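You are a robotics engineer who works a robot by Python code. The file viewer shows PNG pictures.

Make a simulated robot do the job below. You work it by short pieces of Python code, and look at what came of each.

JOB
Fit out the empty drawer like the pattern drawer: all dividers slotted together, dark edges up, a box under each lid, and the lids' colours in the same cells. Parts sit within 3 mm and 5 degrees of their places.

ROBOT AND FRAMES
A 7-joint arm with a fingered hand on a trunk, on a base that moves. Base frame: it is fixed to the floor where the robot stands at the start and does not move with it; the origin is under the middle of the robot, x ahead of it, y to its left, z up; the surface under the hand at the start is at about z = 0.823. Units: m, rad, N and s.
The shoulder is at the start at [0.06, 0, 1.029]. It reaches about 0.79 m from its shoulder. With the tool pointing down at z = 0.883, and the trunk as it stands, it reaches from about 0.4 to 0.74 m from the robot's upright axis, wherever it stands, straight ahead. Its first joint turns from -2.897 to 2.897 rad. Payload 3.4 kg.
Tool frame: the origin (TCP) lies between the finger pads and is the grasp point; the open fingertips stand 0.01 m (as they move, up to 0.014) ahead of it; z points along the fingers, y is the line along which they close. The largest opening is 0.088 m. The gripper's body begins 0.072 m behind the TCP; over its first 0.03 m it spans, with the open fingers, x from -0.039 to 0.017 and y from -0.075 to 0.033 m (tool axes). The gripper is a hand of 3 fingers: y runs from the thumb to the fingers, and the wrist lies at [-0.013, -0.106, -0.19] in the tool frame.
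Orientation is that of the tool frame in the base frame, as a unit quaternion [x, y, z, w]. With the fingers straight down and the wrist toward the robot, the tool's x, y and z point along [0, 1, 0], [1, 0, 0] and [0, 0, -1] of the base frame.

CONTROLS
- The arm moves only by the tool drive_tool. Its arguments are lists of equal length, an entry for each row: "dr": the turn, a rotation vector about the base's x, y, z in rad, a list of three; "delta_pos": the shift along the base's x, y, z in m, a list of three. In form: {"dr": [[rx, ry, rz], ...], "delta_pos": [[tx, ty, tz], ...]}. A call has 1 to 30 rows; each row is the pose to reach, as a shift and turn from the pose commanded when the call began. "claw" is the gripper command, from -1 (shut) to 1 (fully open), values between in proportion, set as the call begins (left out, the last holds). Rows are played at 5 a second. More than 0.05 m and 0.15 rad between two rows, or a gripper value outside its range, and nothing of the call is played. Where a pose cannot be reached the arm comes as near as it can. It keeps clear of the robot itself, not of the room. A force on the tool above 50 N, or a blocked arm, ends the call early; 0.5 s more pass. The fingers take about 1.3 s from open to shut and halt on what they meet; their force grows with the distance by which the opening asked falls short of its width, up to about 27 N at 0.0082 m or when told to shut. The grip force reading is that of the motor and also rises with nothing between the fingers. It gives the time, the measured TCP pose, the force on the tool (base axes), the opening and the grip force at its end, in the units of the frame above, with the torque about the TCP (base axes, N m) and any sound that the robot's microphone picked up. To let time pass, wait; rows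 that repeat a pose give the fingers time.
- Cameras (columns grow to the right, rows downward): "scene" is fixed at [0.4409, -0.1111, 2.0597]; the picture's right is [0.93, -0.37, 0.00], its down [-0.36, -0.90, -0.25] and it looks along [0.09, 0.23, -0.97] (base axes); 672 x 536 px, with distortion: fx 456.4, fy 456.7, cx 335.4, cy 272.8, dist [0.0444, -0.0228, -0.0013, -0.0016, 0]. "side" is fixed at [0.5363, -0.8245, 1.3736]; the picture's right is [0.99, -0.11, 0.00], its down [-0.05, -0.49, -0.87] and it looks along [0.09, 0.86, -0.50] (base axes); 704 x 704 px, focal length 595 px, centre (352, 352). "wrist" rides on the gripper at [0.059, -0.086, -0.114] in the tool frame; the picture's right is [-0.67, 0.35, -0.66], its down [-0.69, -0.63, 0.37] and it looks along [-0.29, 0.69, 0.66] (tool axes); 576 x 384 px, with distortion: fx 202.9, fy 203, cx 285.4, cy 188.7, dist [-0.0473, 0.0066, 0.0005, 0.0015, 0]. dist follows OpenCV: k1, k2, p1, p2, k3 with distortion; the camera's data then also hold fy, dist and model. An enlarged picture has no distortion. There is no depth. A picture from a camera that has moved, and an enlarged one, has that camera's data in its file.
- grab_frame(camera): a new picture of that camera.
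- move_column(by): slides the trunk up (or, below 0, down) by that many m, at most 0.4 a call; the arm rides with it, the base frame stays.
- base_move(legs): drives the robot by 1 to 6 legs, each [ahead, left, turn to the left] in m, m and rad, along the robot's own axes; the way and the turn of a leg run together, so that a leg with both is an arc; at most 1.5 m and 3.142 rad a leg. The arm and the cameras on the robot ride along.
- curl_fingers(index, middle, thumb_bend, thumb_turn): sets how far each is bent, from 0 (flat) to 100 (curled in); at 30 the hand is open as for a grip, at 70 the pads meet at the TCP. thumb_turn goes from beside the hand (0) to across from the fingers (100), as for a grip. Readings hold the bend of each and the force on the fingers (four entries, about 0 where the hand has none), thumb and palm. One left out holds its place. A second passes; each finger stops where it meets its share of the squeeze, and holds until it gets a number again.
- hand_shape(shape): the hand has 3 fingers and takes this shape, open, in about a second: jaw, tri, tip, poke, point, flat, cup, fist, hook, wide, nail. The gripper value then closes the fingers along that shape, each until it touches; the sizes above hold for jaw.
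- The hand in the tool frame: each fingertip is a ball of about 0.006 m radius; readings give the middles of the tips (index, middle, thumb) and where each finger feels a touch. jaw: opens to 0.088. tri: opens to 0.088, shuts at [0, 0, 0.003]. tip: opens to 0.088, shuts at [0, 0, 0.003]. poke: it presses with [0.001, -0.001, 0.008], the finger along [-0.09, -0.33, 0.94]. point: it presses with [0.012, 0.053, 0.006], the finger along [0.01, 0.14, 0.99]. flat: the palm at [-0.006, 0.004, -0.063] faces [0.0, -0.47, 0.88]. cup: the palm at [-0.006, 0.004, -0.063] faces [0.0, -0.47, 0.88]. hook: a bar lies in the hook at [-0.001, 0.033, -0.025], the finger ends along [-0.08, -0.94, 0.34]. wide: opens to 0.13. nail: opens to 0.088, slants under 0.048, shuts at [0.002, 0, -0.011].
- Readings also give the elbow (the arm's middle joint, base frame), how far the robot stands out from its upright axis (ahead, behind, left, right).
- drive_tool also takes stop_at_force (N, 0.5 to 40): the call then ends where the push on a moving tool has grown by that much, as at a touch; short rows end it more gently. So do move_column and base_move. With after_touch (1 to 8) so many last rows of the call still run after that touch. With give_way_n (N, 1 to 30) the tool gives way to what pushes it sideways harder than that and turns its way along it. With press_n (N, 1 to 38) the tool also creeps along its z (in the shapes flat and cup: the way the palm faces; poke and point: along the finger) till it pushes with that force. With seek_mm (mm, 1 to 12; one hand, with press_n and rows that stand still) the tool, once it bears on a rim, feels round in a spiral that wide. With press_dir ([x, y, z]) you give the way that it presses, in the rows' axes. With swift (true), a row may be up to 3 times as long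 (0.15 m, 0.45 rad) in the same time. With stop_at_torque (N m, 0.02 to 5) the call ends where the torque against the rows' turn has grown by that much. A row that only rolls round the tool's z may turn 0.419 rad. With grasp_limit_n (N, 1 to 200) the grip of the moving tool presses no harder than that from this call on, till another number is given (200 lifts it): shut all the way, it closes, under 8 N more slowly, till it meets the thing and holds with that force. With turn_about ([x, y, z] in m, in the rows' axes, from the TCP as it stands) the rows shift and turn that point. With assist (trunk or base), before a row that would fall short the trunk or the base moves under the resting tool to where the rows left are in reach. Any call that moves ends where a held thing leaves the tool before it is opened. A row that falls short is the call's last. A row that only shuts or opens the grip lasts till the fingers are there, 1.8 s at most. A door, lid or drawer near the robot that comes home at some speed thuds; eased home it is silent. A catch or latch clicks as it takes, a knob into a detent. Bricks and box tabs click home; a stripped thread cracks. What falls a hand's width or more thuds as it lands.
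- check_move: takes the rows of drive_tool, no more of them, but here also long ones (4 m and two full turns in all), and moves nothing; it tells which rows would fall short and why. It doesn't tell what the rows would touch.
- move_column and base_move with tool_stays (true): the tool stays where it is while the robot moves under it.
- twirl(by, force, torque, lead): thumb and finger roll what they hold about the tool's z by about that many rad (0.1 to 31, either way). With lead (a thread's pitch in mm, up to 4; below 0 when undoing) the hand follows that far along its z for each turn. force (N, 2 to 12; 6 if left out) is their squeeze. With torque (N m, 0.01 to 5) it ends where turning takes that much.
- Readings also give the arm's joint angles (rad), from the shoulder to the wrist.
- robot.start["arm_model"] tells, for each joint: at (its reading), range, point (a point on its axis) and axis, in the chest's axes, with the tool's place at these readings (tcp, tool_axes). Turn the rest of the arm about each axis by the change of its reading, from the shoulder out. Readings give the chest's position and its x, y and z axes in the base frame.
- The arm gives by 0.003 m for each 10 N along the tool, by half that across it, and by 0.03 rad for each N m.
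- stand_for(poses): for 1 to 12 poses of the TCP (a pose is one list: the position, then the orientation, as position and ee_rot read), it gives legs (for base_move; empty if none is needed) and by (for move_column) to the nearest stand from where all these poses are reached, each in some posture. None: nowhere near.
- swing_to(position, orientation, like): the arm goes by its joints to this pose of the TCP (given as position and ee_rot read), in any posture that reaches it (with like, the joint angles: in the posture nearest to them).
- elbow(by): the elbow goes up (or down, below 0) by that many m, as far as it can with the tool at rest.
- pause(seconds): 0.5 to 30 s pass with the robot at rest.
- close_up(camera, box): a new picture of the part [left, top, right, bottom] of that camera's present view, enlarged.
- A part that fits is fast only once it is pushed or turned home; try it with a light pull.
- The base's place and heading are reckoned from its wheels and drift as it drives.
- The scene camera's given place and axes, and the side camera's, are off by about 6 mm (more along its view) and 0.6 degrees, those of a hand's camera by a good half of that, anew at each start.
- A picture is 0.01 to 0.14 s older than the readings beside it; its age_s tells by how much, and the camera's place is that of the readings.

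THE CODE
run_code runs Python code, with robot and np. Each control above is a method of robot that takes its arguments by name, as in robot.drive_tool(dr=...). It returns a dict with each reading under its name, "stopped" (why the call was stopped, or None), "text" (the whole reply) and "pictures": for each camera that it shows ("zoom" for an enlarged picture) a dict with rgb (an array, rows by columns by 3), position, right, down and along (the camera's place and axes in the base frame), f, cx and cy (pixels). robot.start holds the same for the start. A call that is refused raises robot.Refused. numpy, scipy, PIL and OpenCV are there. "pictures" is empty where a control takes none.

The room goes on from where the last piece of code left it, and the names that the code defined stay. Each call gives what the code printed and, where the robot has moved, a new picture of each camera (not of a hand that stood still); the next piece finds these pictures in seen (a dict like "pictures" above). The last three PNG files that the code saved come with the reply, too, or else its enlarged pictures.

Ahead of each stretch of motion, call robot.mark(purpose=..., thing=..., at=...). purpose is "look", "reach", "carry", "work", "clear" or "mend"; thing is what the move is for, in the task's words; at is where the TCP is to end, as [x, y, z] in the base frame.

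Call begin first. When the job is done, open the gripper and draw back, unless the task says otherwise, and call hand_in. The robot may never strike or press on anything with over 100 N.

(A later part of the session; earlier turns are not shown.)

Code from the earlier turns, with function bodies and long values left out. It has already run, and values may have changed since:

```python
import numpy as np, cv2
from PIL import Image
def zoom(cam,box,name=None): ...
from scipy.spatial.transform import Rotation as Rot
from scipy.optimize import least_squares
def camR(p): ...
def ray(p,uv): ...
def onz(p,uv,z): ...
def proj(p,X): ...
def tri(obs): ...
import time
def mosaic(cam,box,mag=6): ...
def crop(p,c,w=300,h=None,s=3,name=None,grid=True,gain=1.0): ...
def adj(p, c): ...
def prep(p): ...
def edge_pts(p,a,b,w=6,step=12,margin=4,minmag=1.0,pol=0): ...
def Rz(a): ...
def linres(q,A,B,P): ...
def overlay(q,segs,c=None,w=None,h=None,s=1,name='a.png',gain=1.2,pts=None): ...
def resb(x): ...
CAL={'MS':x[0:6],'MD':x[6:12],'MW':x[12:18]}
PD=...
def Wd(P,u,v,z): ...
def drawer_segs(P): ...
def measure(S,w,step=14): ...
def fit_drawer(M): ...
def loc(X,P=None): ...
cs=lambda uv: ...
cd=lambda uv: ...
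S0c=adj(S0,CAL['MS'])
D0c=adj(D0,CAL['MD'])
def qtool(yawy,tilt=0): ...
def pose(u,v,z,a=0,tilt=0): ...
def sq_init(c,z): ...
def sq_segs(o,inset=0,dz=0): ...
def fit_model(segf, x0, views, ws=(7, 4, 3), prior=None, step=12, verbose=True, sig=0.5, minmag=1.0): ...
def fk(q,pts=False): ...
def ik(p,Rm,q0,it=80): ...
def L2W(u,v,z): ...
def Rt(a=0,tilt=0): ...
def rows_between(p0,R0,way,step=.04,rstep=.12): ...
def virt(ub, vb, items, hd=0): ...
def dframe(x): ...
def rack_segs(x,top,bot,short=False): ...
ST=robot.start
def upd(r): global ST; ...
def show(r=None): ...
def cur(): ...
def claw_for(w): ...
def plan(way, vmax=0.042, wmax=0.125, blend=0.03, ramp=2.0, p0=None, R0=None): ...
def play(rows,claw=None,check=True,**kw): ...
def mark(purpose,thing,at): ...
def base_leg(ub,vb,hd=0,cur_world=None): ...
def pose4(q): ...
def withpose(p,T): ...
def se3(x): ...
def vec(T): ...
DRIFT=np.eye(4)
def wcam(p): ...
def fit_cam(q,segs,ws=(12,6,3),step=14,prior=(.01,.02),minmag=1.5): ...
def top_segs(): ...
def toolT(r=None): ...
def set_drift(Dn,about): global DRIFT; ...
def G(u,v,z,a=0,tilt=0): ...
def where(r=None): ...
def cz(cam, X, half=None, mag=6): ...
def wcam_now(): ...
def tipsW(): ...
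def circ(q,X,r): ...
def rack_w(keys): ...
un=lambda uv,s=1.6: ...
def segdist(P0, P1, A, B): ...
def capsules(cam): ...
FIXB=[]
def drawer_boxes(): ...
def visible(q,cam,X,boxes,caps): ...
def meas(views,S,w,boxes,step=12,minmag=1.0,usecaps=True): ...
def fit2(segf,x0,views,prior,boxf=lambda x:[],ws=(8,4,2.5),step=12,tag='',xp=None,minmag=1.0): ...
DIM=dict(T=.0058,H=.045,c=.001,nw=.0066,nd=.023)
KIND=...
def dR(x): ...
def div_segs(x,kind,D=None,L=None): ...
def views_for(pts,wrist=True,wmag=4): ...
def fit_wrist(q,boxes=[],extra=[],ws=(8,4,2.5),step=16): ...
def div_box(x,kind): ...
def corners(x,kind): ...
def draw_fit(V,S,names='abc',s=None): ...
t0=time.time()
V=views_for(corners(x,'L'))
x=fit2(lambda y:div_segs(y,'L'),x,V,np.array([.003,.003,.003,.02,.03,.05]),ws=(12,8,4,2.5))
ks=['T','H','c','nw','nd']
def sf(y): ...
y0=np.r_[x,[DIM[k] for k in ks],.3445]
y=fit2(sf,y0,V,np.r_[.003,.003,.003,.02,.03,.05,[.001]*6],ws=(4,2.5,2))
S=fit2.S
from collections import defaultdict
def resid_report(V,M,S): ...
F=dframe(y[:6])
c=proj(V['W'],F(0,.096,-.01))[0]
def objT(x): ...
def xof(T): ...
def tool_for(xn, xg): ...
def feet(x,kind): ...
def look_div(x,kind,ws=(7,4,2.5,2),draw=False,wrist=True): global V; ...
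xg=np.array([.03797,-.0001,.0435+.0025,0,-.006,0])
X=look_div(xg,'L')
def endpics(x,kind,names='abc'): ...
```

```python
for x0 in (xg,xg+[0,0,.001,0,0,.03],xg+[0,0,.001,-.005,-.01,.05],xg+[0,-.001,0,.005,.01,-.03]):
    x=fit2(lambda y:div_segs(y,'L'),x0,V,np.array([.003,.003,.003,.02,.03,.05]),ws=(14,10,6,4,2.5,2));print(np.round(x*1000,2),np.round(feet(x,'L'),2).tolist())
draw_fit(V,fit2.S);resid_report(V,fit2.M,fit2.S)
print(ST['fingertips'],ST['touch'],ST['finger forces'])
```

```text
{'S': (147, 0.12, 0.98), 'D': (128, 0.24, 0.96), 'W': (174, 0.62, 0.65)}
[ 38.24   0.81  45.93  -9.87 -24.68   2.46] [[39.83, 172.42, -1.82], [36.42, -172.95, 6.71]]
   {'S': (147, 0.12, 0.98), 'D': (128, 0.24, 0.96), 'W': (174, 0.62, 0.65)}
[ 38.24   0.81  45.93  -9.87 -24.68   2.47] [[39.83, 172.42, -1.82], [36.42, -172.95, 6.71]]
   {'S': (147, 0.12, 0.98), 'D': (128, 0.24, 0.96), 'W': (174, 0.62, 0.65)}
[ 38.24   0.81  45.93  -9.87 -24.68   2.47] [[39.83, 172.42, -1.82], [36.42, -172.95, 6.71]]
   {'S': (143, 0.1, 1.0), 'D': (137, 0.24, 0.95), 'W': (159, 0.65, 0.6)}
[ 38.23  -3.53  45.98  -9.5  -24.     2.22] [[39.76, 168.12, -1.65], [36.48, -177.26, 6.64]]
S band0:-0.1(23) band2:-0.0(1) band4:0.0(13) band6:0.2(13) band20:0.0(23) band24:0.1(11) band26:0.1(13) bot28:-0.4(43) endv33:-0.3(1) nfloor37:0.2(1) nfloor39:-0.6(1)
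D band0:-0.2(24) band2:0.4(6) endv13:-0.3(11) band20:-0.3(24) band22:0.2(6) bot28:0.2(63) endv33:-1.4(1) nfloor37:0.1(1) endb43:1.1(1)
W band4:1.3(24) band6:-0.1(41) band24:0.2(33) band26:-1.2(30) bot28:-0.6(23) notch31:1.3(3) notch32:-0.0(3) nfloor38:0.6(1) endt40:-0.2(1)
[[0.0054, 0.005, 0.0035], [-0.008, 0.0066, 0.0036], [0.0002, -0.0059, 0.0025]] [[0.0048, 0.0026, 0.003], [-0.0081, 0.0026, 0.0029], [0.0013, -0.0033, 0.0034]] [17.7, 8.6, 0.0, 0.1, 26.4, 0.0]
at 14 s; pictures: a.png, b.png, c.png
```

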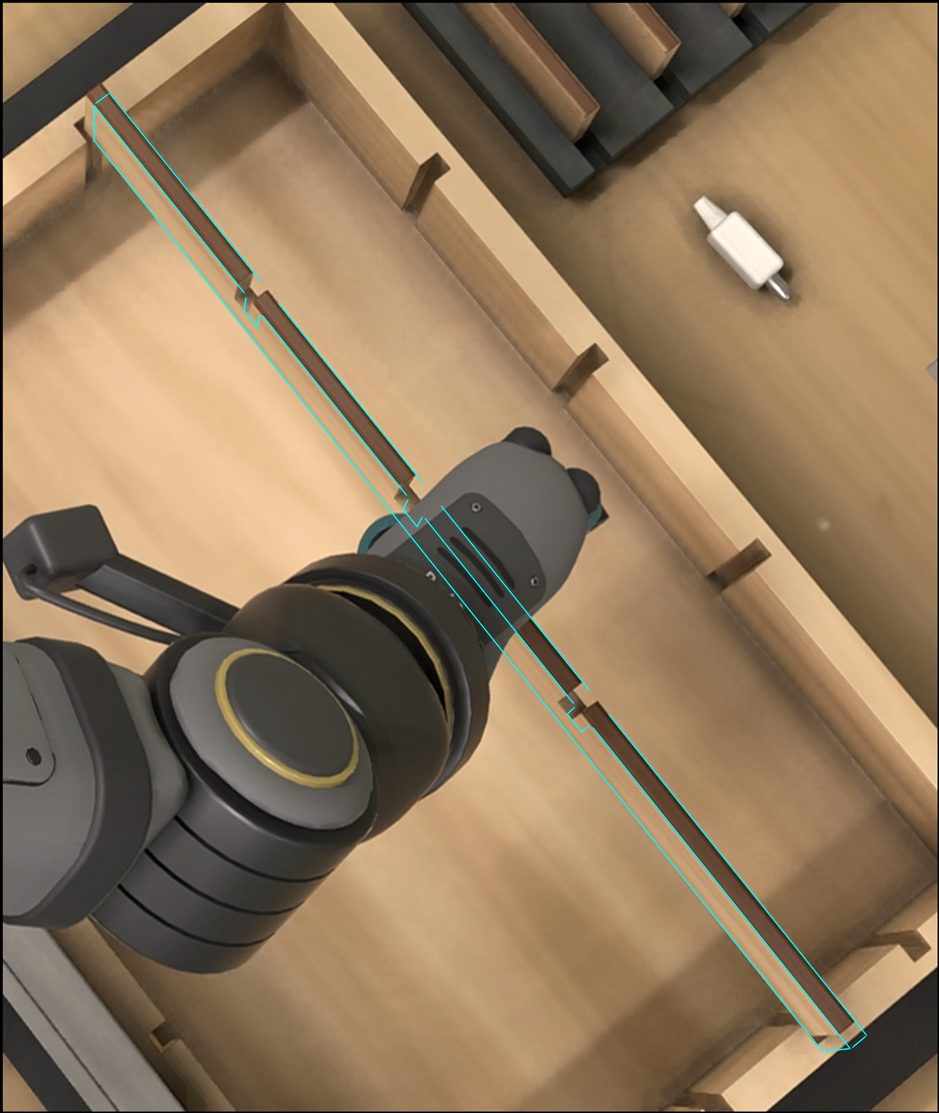

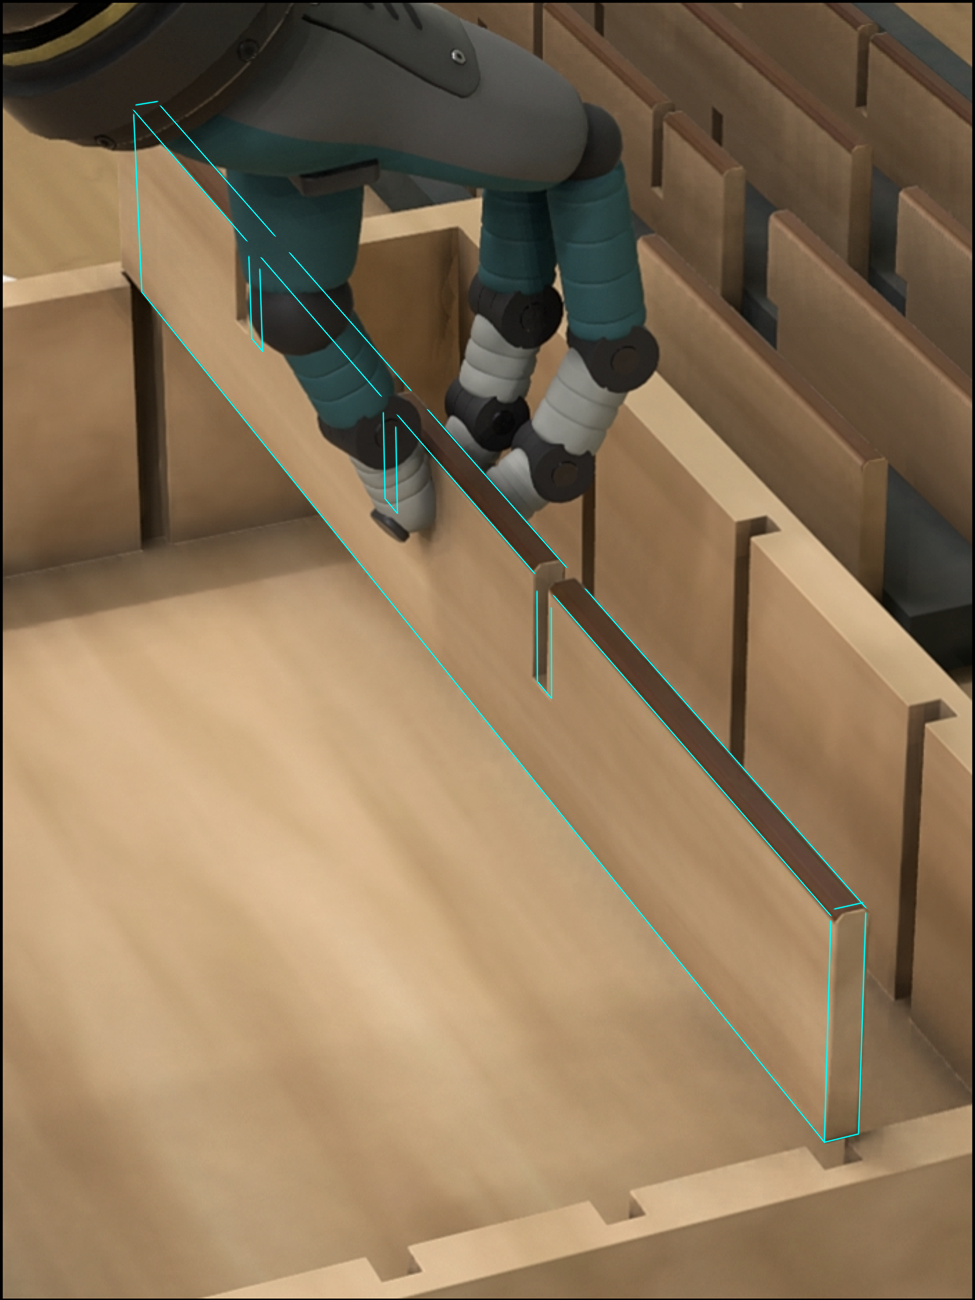

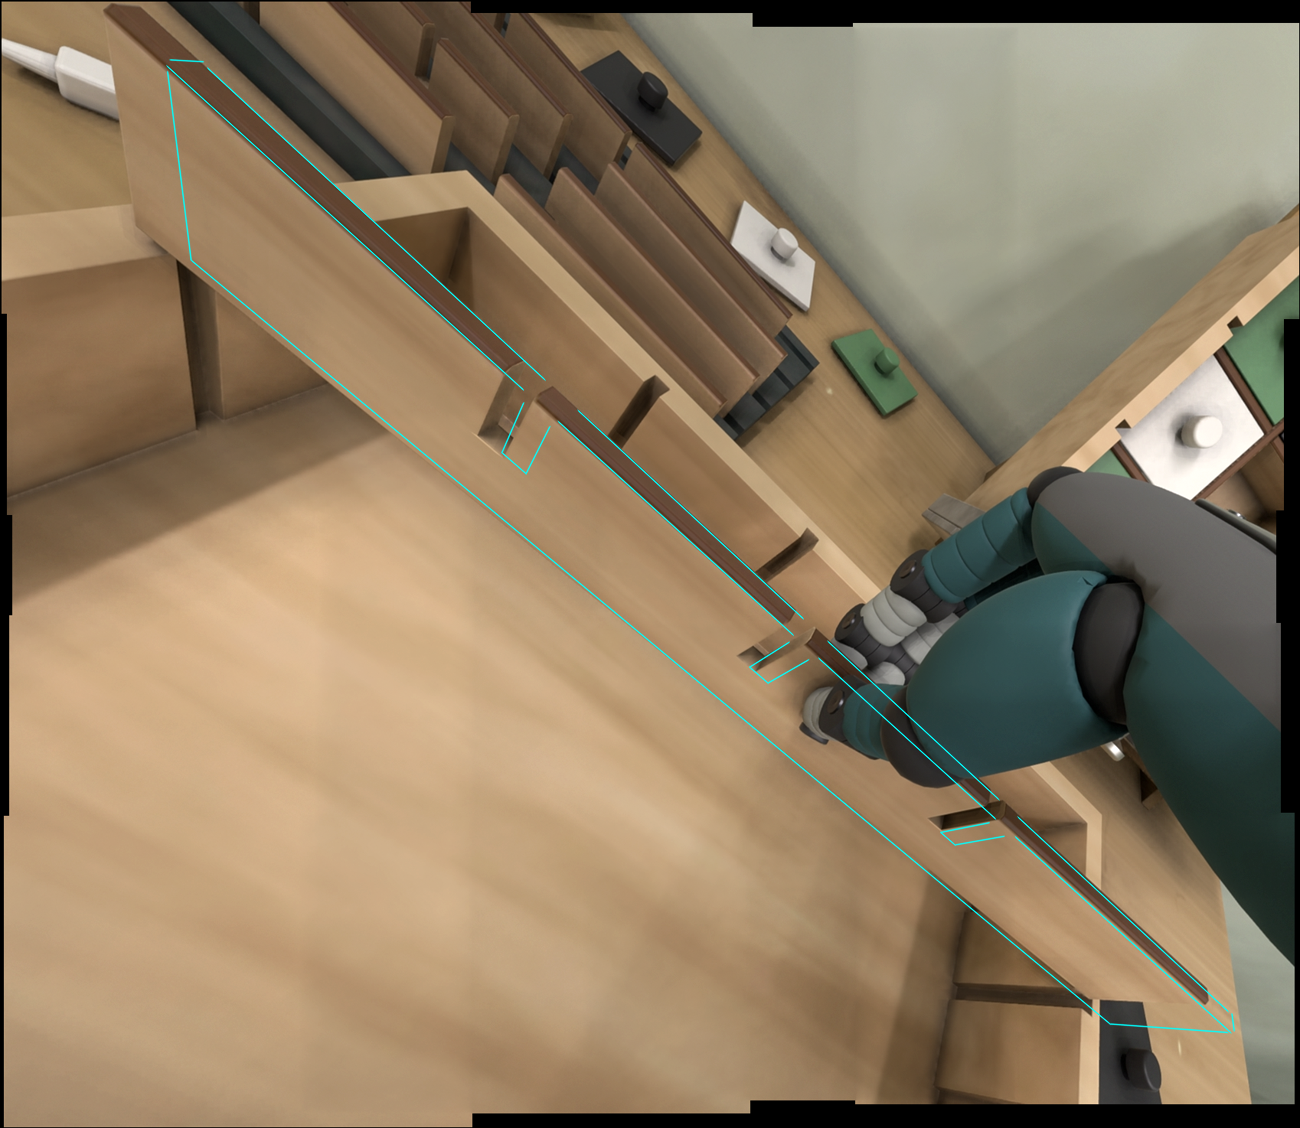

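```python
Vold=V
X=look_div(xg,'L',ws=(14,10,6,4,2.5,2),draw=True)
for k in V: print(k,V[k]['rgb'].shape,Vold[k]['rgb'].shape,V[k]['cx'],Vold[k]['cx'],V[k]['f'],Vold[k]['f'])
```

```text
wrist n 161 med 0.17 inl 0.99 corr [-0.2904  1.126  -0.27    0.8949 -0.796  -1.3226]
   {'S': (147, 0.11, 0.98), 'D': (126, 0.26, 0.95), 'W': (175, 0.65, 0.63)}
  pose [ 38.25   0.81  45.92  -9.75 -24.5    2.71] 
  feet [[39.8, 172.43, -1.8], [36.43, -172.95, 6.67]]
S (795, 671, 3) (795, 671, 3) 32.1 32.1 2741.8 2741.8
D (938, 704, 3) (938, 704, 3) 355.0 355.0 3578.4 3578.4
W (1474, 1698, 3) (1474, 1698, 3) 1124.366832806665 1124.366832806665 745.9350000000001 745.9350000000001
at 14 s; pictures: a.png, b.png, c.png
```

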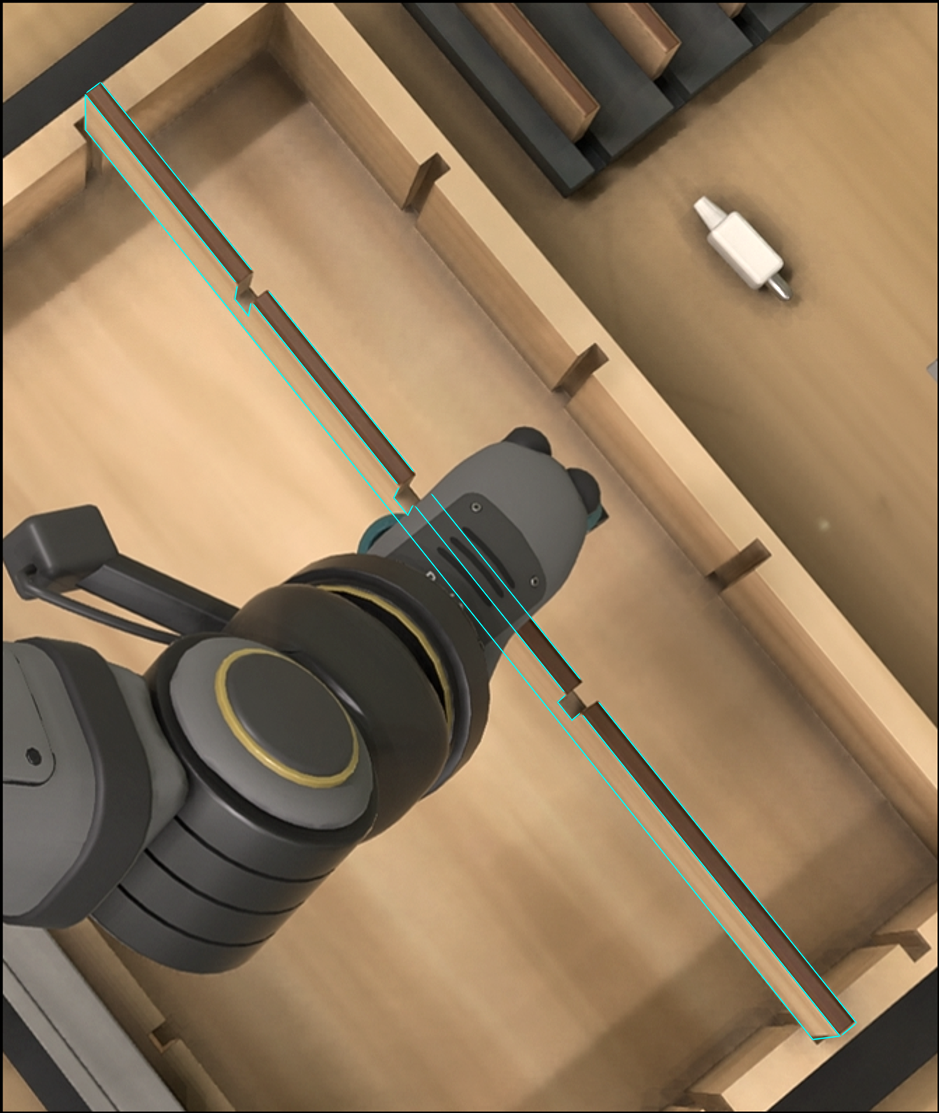

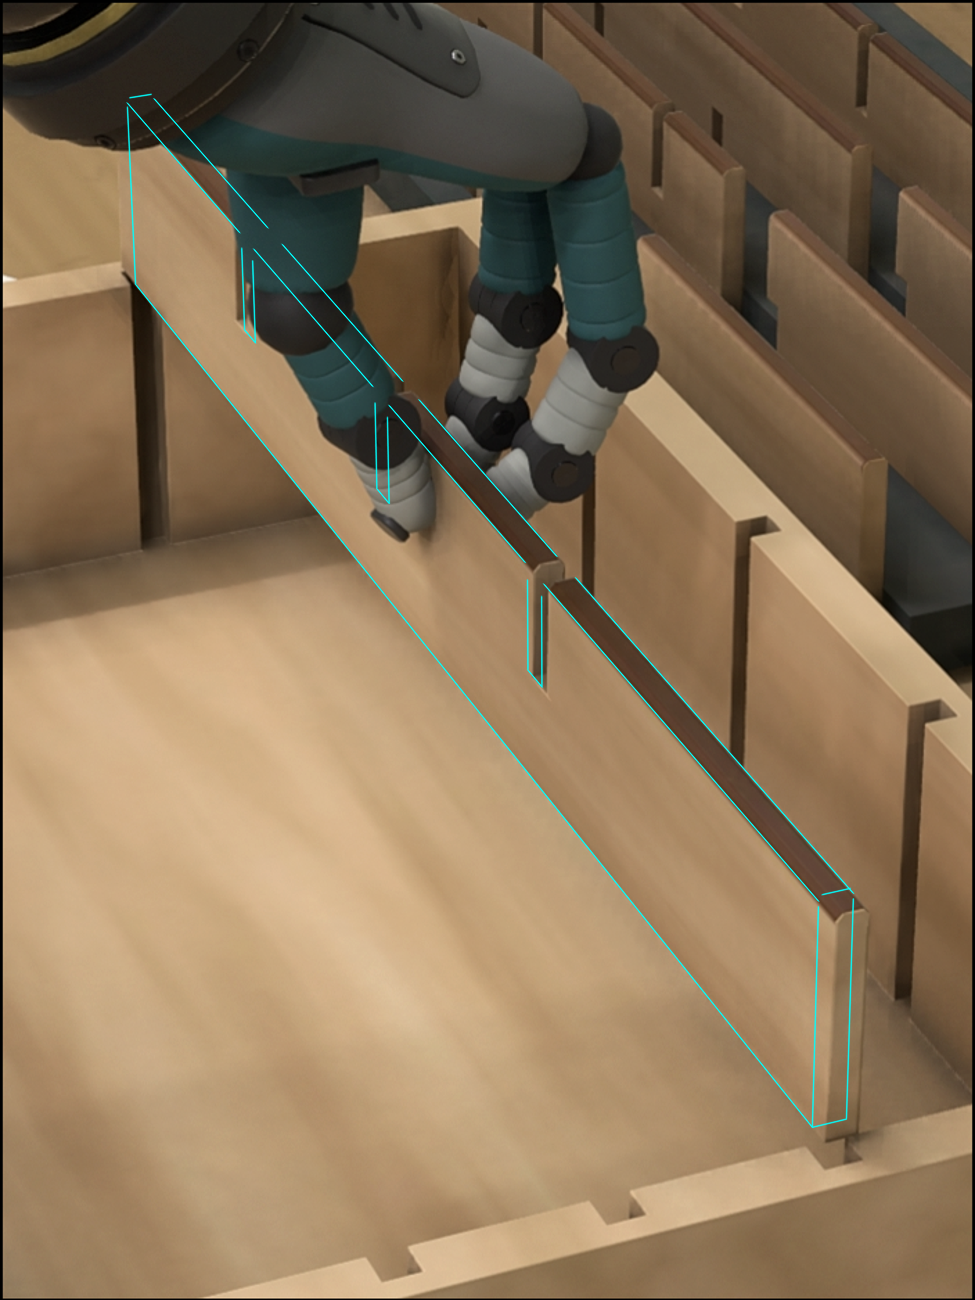

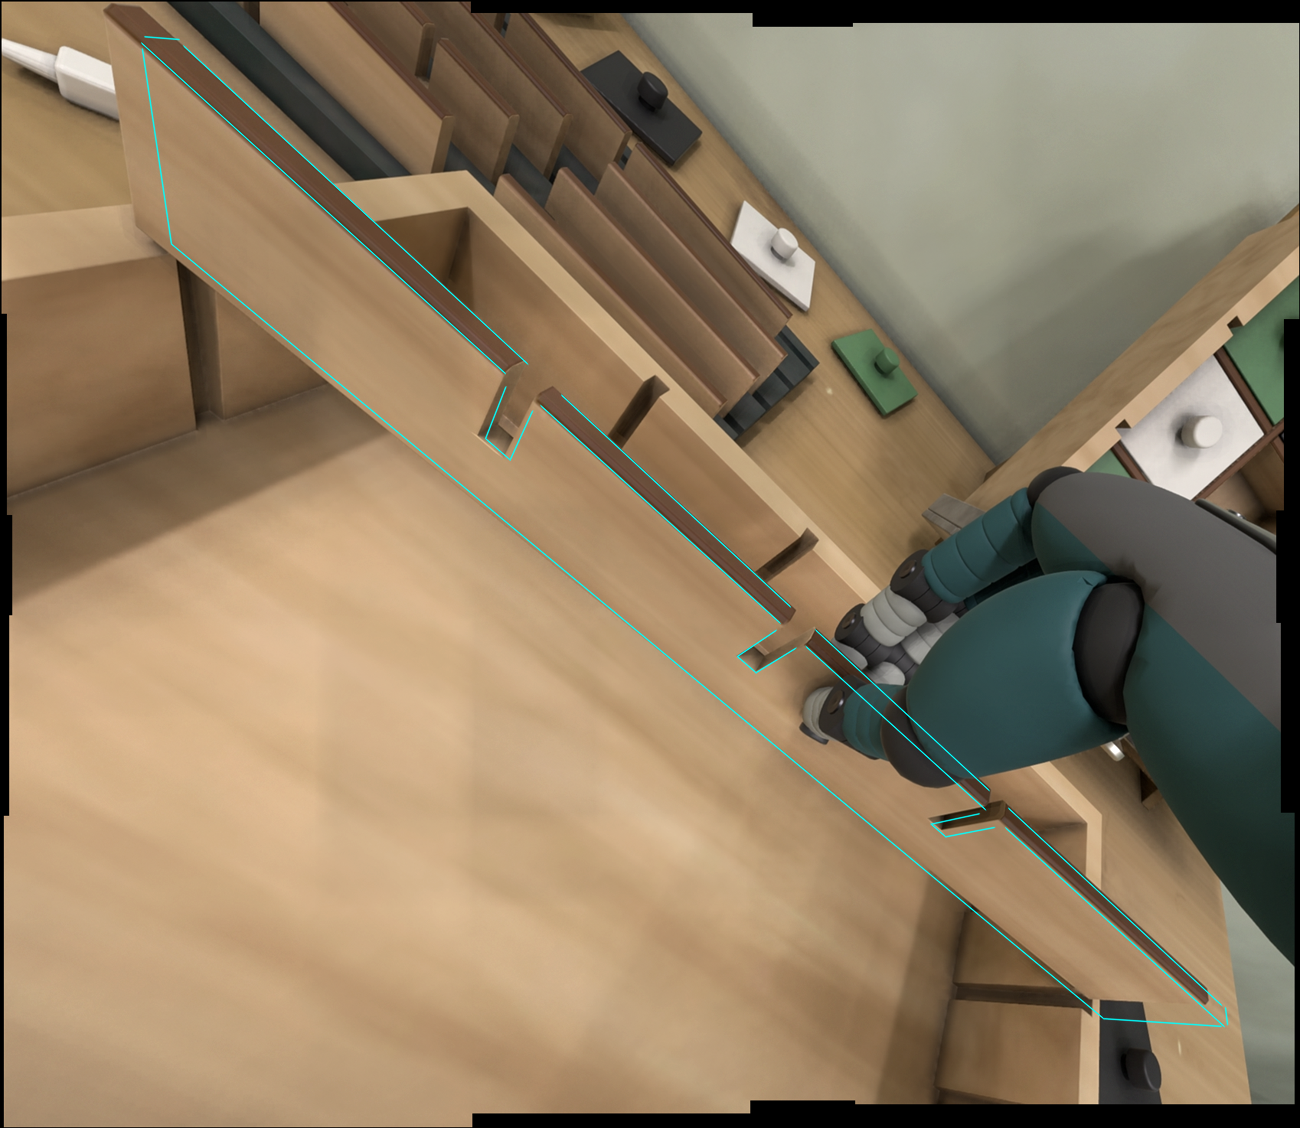

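```python
sc={k:min(1.4,1300/max(V[k]['rgb'].shape[:2])) for k in V}
print(loc(tri([(V['S'],un((93,90),sc['S'])),(V['W'],un((124,7),sc['W']))])[0]))
Xr=tri([(V['S'],un((846,1028),sc['S'])),(V['D'],un((850,912),sc['D'])),(V['W'],un((1206,997),sc['W']))]);print(loc(Xr[0]),Xr[1])
for ks_ in('SD','SW','DW'):
    x=fit2(lambda y:div_segs(y,'L'),xg,{k:V[k] for k in ks_},np.array([.003,.003,.003,.02,.03,.05]),ws=(10,6,4,2.5,2));print(ks_,np.round(x*1000,2),np.round(feet(x,'L'),2).tolist())
print(loc(V['S']['position']),loc(V['D']['position']),loc(V['W']['position']))
overlay(V['S'],top_segs()+[s[:2] for s in div_segs(xg,'L') if s[2](V['S']['position'])],s=1.4,name='a.png');
```

```text
[0.0373 0.1731 0.0457]
[ 0.0392 -0.1713  0.045 ] [2.28, 0.33, 2.0]
   {'S': (144, 0.08, 0.99), 'D': (140, 0.19, 0.96)}
SD [ 38.21  -3.9   46.08  -9.39 -22.87   2.63] [[39.71, 167.8, -1.36], [36.46, -177.59, 6.54]]
   {'S': (145, 0.12, 1.0), 'W': (188, 0.56, 0.79)}
SW [ 38.14   2.28  46.62 -10.85 -32.29   1.19] [[39.95, 173.53, -2.43], [36.2, -171.77, 8.72]]
   {'D': (74, 0.58, 0.69), 'W': (257, 0.44, 0.86)}
DW [38.09  0.79 46.3  11.05 -3.27 11.82] [[35.67, 173.38, 2.24], [39.49, -172.1, 3.37]]
[-0.1425 -0.0353  1.158 ] [-0.2583 -0.7492  0.4742] [-0.0503  0.0553  0.1451]
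at 14 s; pictures: a.png
```

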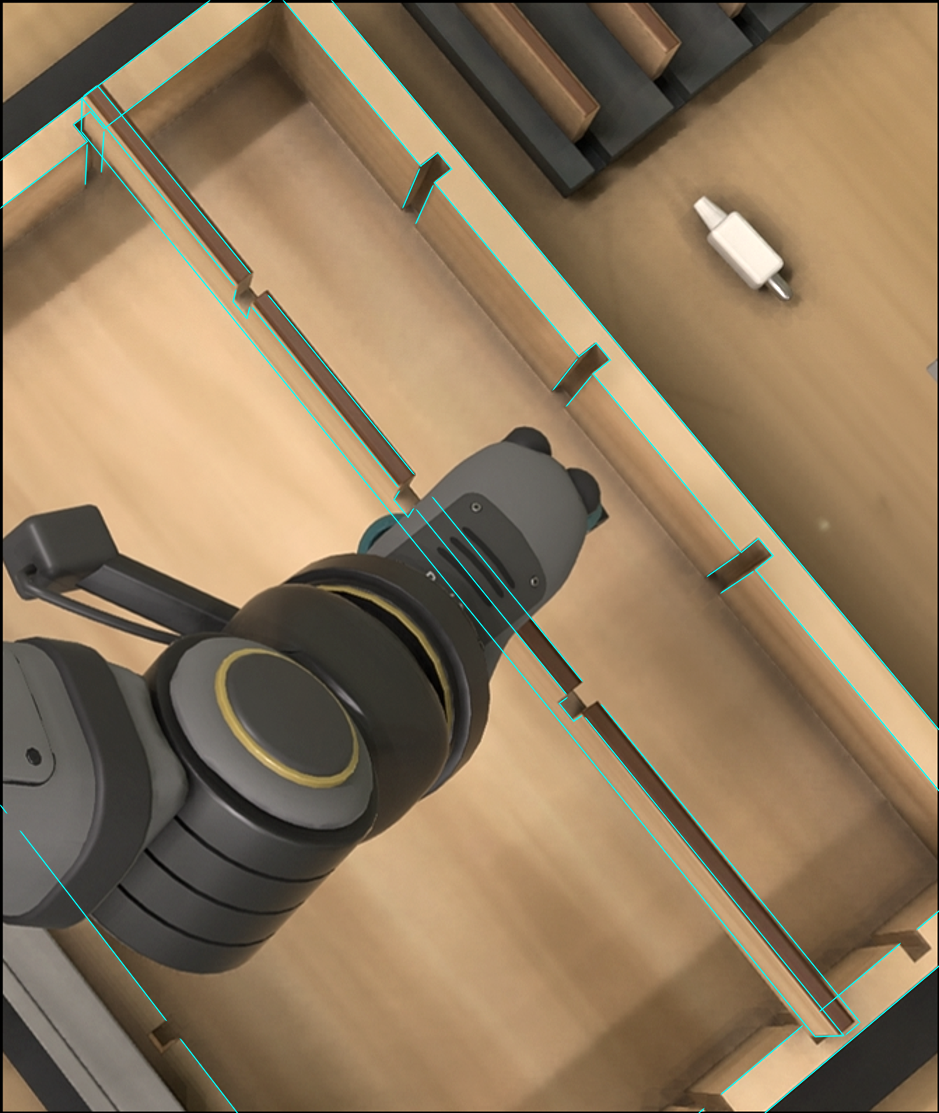

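```python
print({k:V[k]['age_s'] for k in V})
r=upd(robot.pause(seconds=1.0));show();print(ST['fingertips'],ST['touch'],ST['finger forces'])
X=look_div(xg,'L',ws=(14,10,6,4,2.5,2));print({k:V[k]['age_s'] for k in V})
def pairs(x0,kind):
    for ks_ in('SD','SW','DW'):
        x=fit2(lambda y:div_segs(y,kind),x0,{k:V[k] for k in ks_},np.array([.003,.003,.003,.02,.03,.05]),ws=(10,6,4,2.5,2));print(ks_,np.round(x*1000,2),np.round(feet(x,kind),2).tolist())
pairs(xg,'L')
```

```text
{'S': 0.095, 'D': 0.064, 'W': 0.022}
t 15.0 stop None pos [0.6079, -0.0275, 0.934] F [-0.1, 0.0, -0.8] T [0.02, -0.04, -0.01] open 0.0003 grip 27.2
[[0.0054, 0.005, 0.0035], [-0.008, 0.0066, 0.0036], [0.0005, -0.007, 0.0024]] [[0.0052, 0.0028, 0.0026], [-0.0073, 0.0027, 0.002], [0.0014, -0.0031, 0.0034]] [17.8, 9.2, 0.0, 0.0, 27.0, 0.0]
  wrist n 165 med 0.17 inl 0.99 corr [-0.2479  1.2162 -0.2692  0.8432 -0.9297 -1.2877]
   {'S': (143, 0.14, 0.99), 'D': (153, 0.3, 0.96), 'W': (309, 0.45, 0.76)}
  pose [38.34  0.47 45.73 -0.3  22.17  5.44] 
  feet [[38.15, 174.14, 6.07], [38.05, -171.28, -1.59]]
{'S': 0.096, 'D': 0.064, 'W': 0.023}
   {'S': (146, 0.05, 0.98), 'D': (151, 0.15, 0.99)}
SD [38.34  0.75 45.87  0.83 26.28  6.86] [[37.9, 174.58, 6.93], [38.19, -170.8, -2.15]]
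   {'S': (143, 0.06, 0.99), 'W': (310, 0.39, 0.89)}
SW [38.31  0.46 46.04 -0.25 19.71  6.08] [[38.09, 174.03, 5.96], [38.0, -171.4, -0.86]]
   {'D': (150, 0.21, 0.96), 'W': (317, 0.52, 0.76)}
DW [38.59  0.63 45.42 -1.95 20.46  6.48] [[38.64, 174.24, 5.47], [37.97, -171.19, -1.6]]
at 15 s; pictures: scene, wrist, side, 227_zoom.png, 228_zoom.png, 229_zoom.png
```

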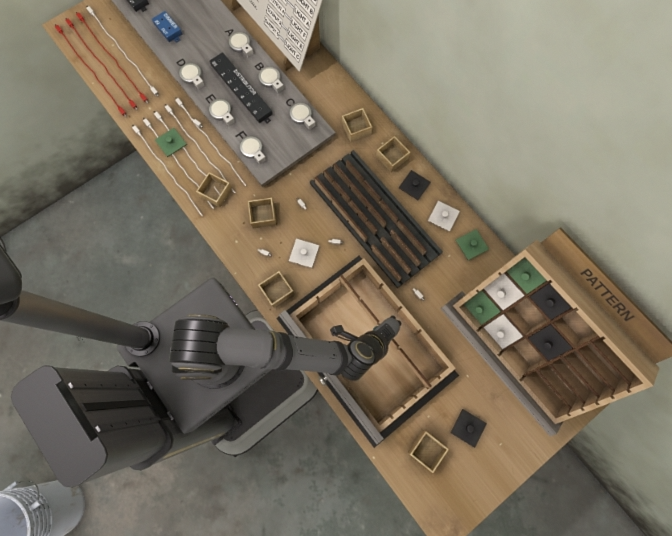

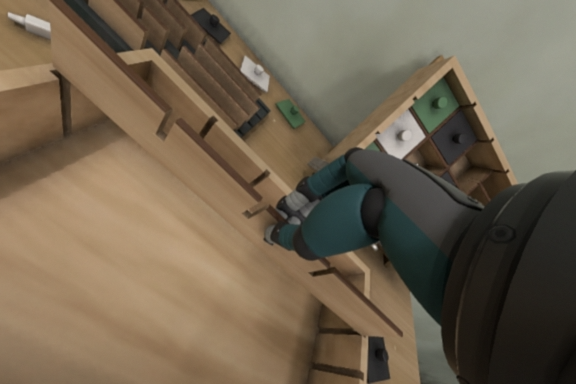

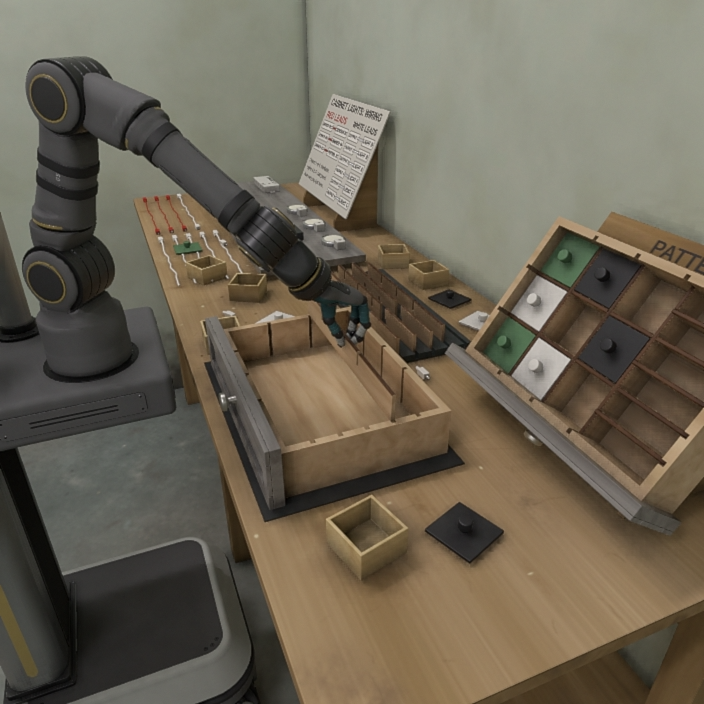

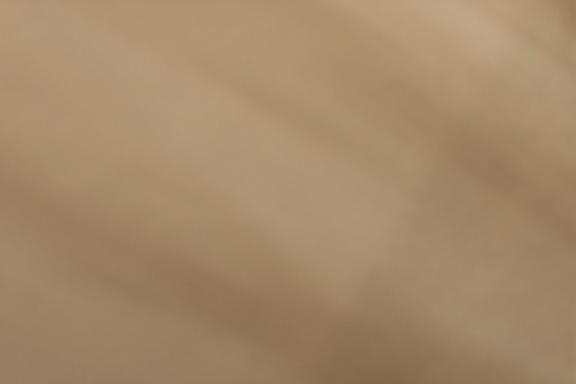

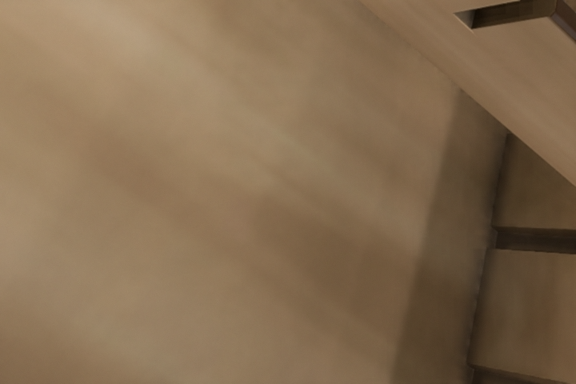

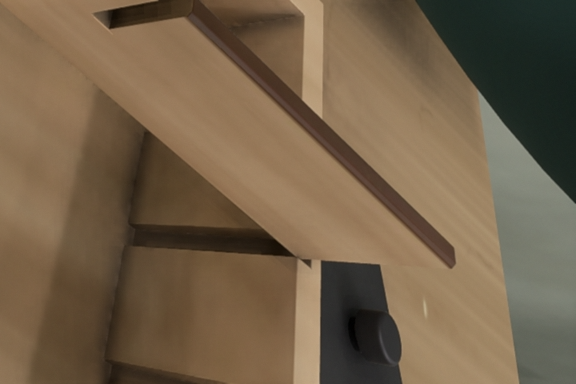

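```python
r=upd(robot.pause(seconds=0.5));show();print(ST['fingertips'],ST['touch'],ST['finger forces'])
X2=look_div(X,'L',ws=(14,10,6,4,2.5,2));print({k:V[k]['age_s'] for k in V})
pairs(X2,'L');endpics(X2,'L')
```

```text
t 15.5 stop None pos [0.6079, -0.0274, 0.934] F [0.0, 0.5, -1.0] T [-0.01, 0.0, 0.01] open 0.0003 grip 27.5
[[0.0054, 0.005, 0.0035], [-0.008, 0.0066, 0.0036], [0.0005, -0.007, 0.0024]] [[0.0047, 0.0029, 0.0035], [-0.0075, 0.003, 0.0031], [0.0015, -0.0034, 0.0022]] [17.7, 9.1, 0.0, 0.0, 26.9, 0.0]
  wrist n 163 med 0.17 inl 0.99 corr [-0.3464  1.2158 -0.2654  0.8352 -1.0232 -1.2903]
   {'S': (145, 0.08, 0.98), 'D': (156, 0.24, 0.97), 'W': (306, 0.32, 0.86)}
  pose [38.29  0.48 46.05 -0.61 21.86  6.68] 
  feet [[38.11, 174.14, 6.34], [37.9, -171.28, -1.21]]
{'S': 0.073, 'D': 0.108, 'W': 0.033}
   {'S': (146, 0.06, 0.98), 'D': (153, 0.15, 0.97)}
SD [38.35  0.65 45.81 -0.75 20.38  6.61] [[38.2, 174.26, 5.84], [37.94, -171.17, -1.2]]
   {'S': (145, 0.09, 0.98), 'W': (319, 0.4, 0.81)}
SW [38.32  0.49 46.06 -0.96 21.09  6.3 ] [[38.21, 174.12, 6.22], [37.88, -171.3, -1.07]]
   {'D': (153, 0.29, 0.99), 'W': (328, 0.35, 0.84)}
DW [38.58  0.65 45.7  -1.87 20.46  8.47] [[38.54, 174.25, 5.75], [37.89, -171.17, -1.32]]
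at 16 s; pictures: scene, wrist, side, a.png
```

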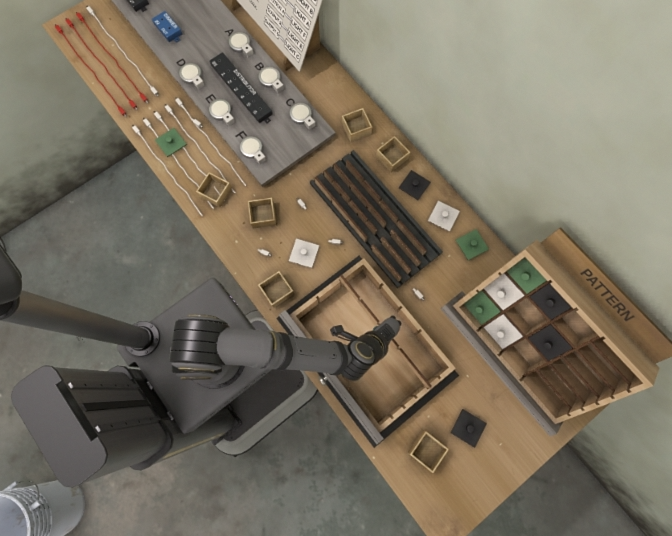

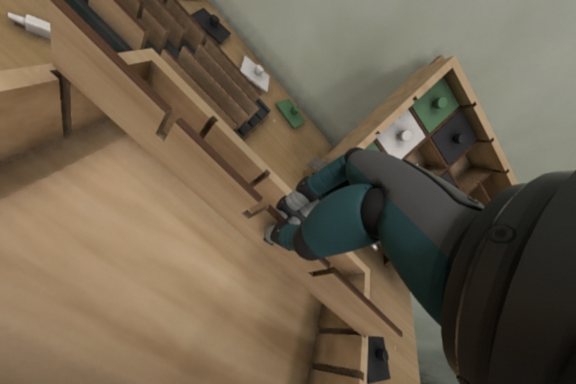

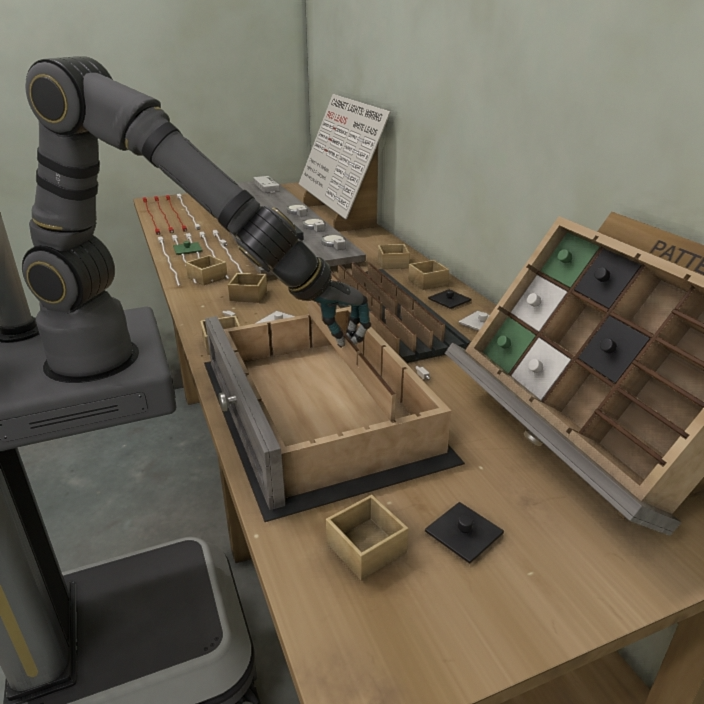

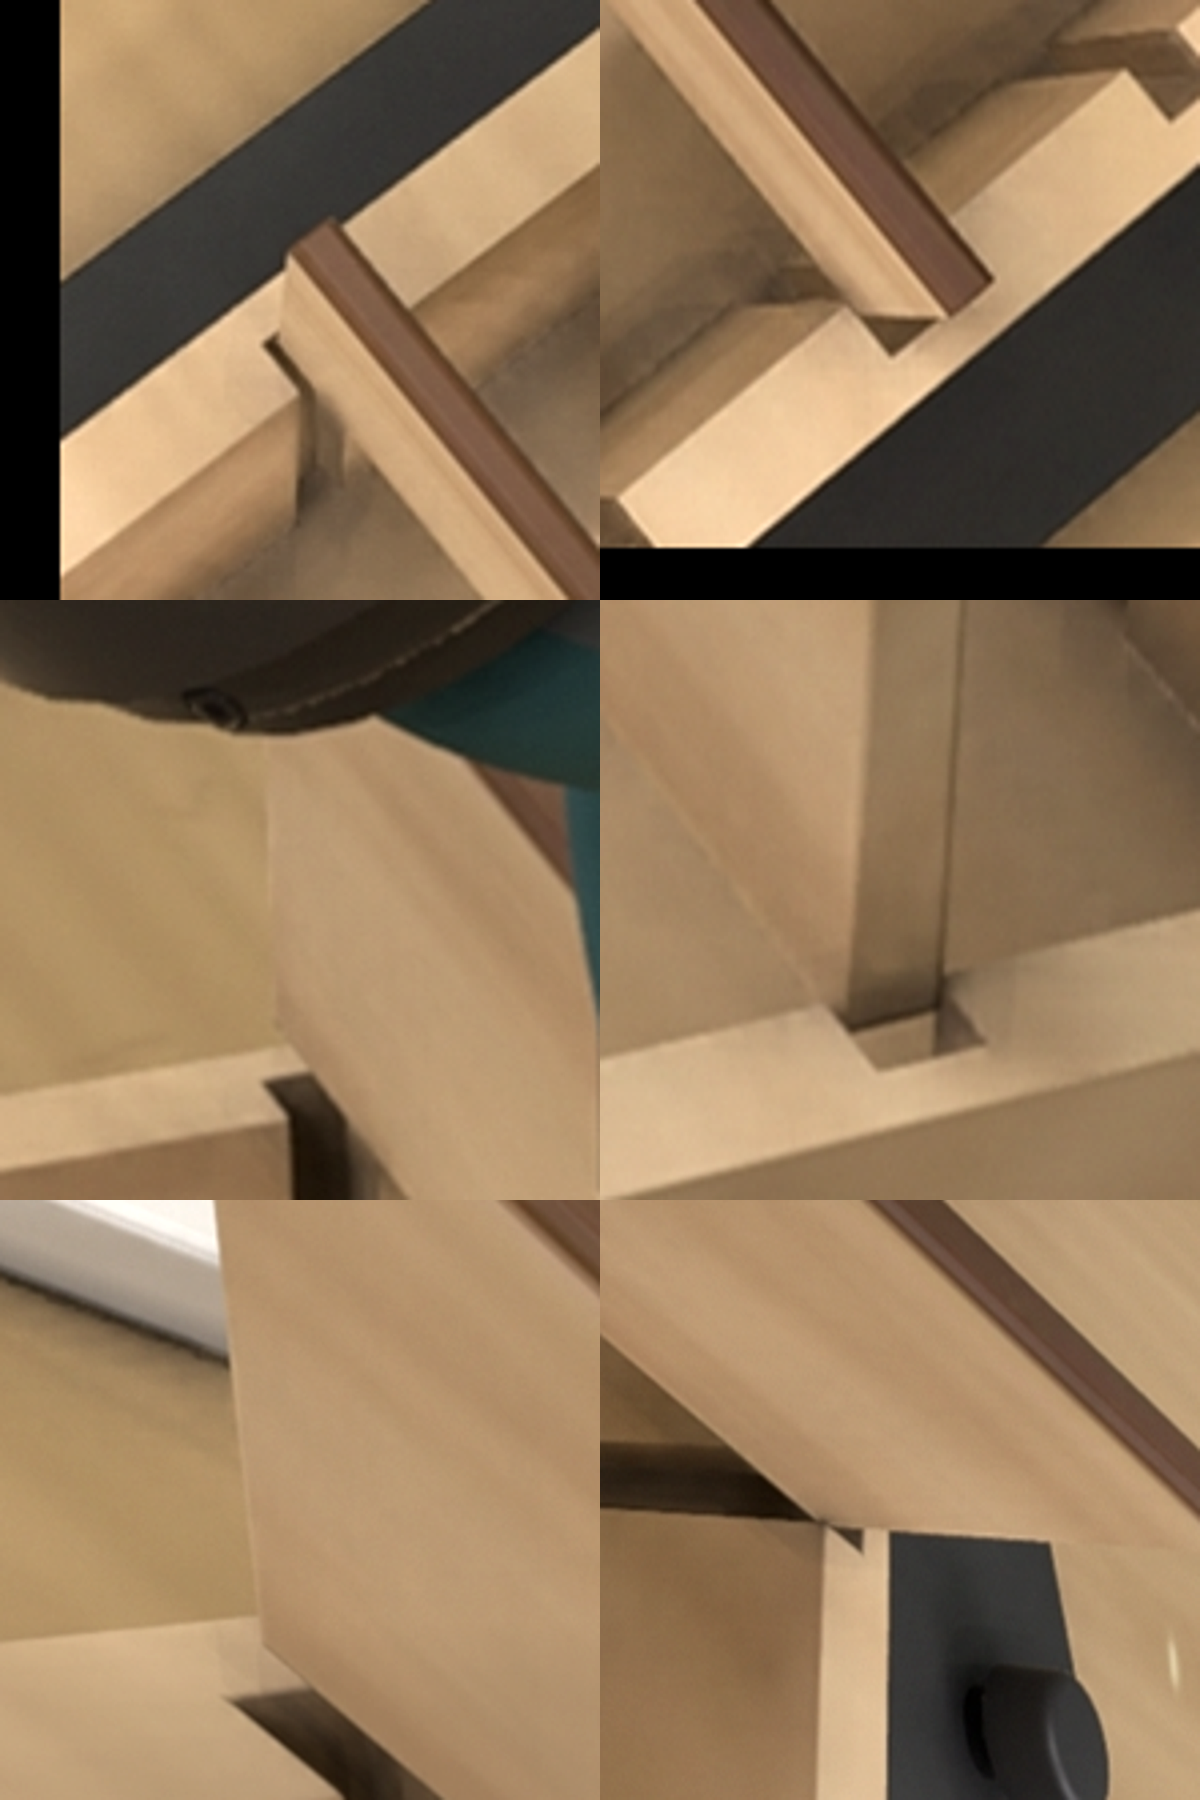

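```python
X=X2
xg=X.copy();xg[0]=.0381;xg[2]-=.011;xg[3]=0;xg[5]=.003
r=play(plan([tool_for(X,xg)],vmax=.003,wmax=.03),stop_at_force=4);show();print(where())
X=look_div(xg,'L',ws=(14,10,6,4,2.5,2));endpics(X,'L')
```

```text
t 17.1 stop None pos [0.6067, -0.0278, 0.924] F [0.8, -0.9, -0.3] T [0.02, 0.0, -0.02] open 0.0003 grip 26.8
(array([ 0.0385, -0.0027,  0.0272]), array([ 0.0128, -0.0504,  0.0023]))
  wrist n 167 med 0.16 inl 1.0 corr [ 0.9518  0.3825 -1.4353  0.7862 -0.3753 -0.3606]
   {'S': (142, 0.17, 0.99), 'D': (142, 0.17, 0.98), 'W': (326, 0.35, 0.91)}
  pose [37.97  0.26 34.56 -0.7  18.74  5.01] 
  feet [[37.87, 173.79, -5.69], [37.63, -171.65, -12.17]]
at 17 s; pictures: scene, wrist, side, a.png
```

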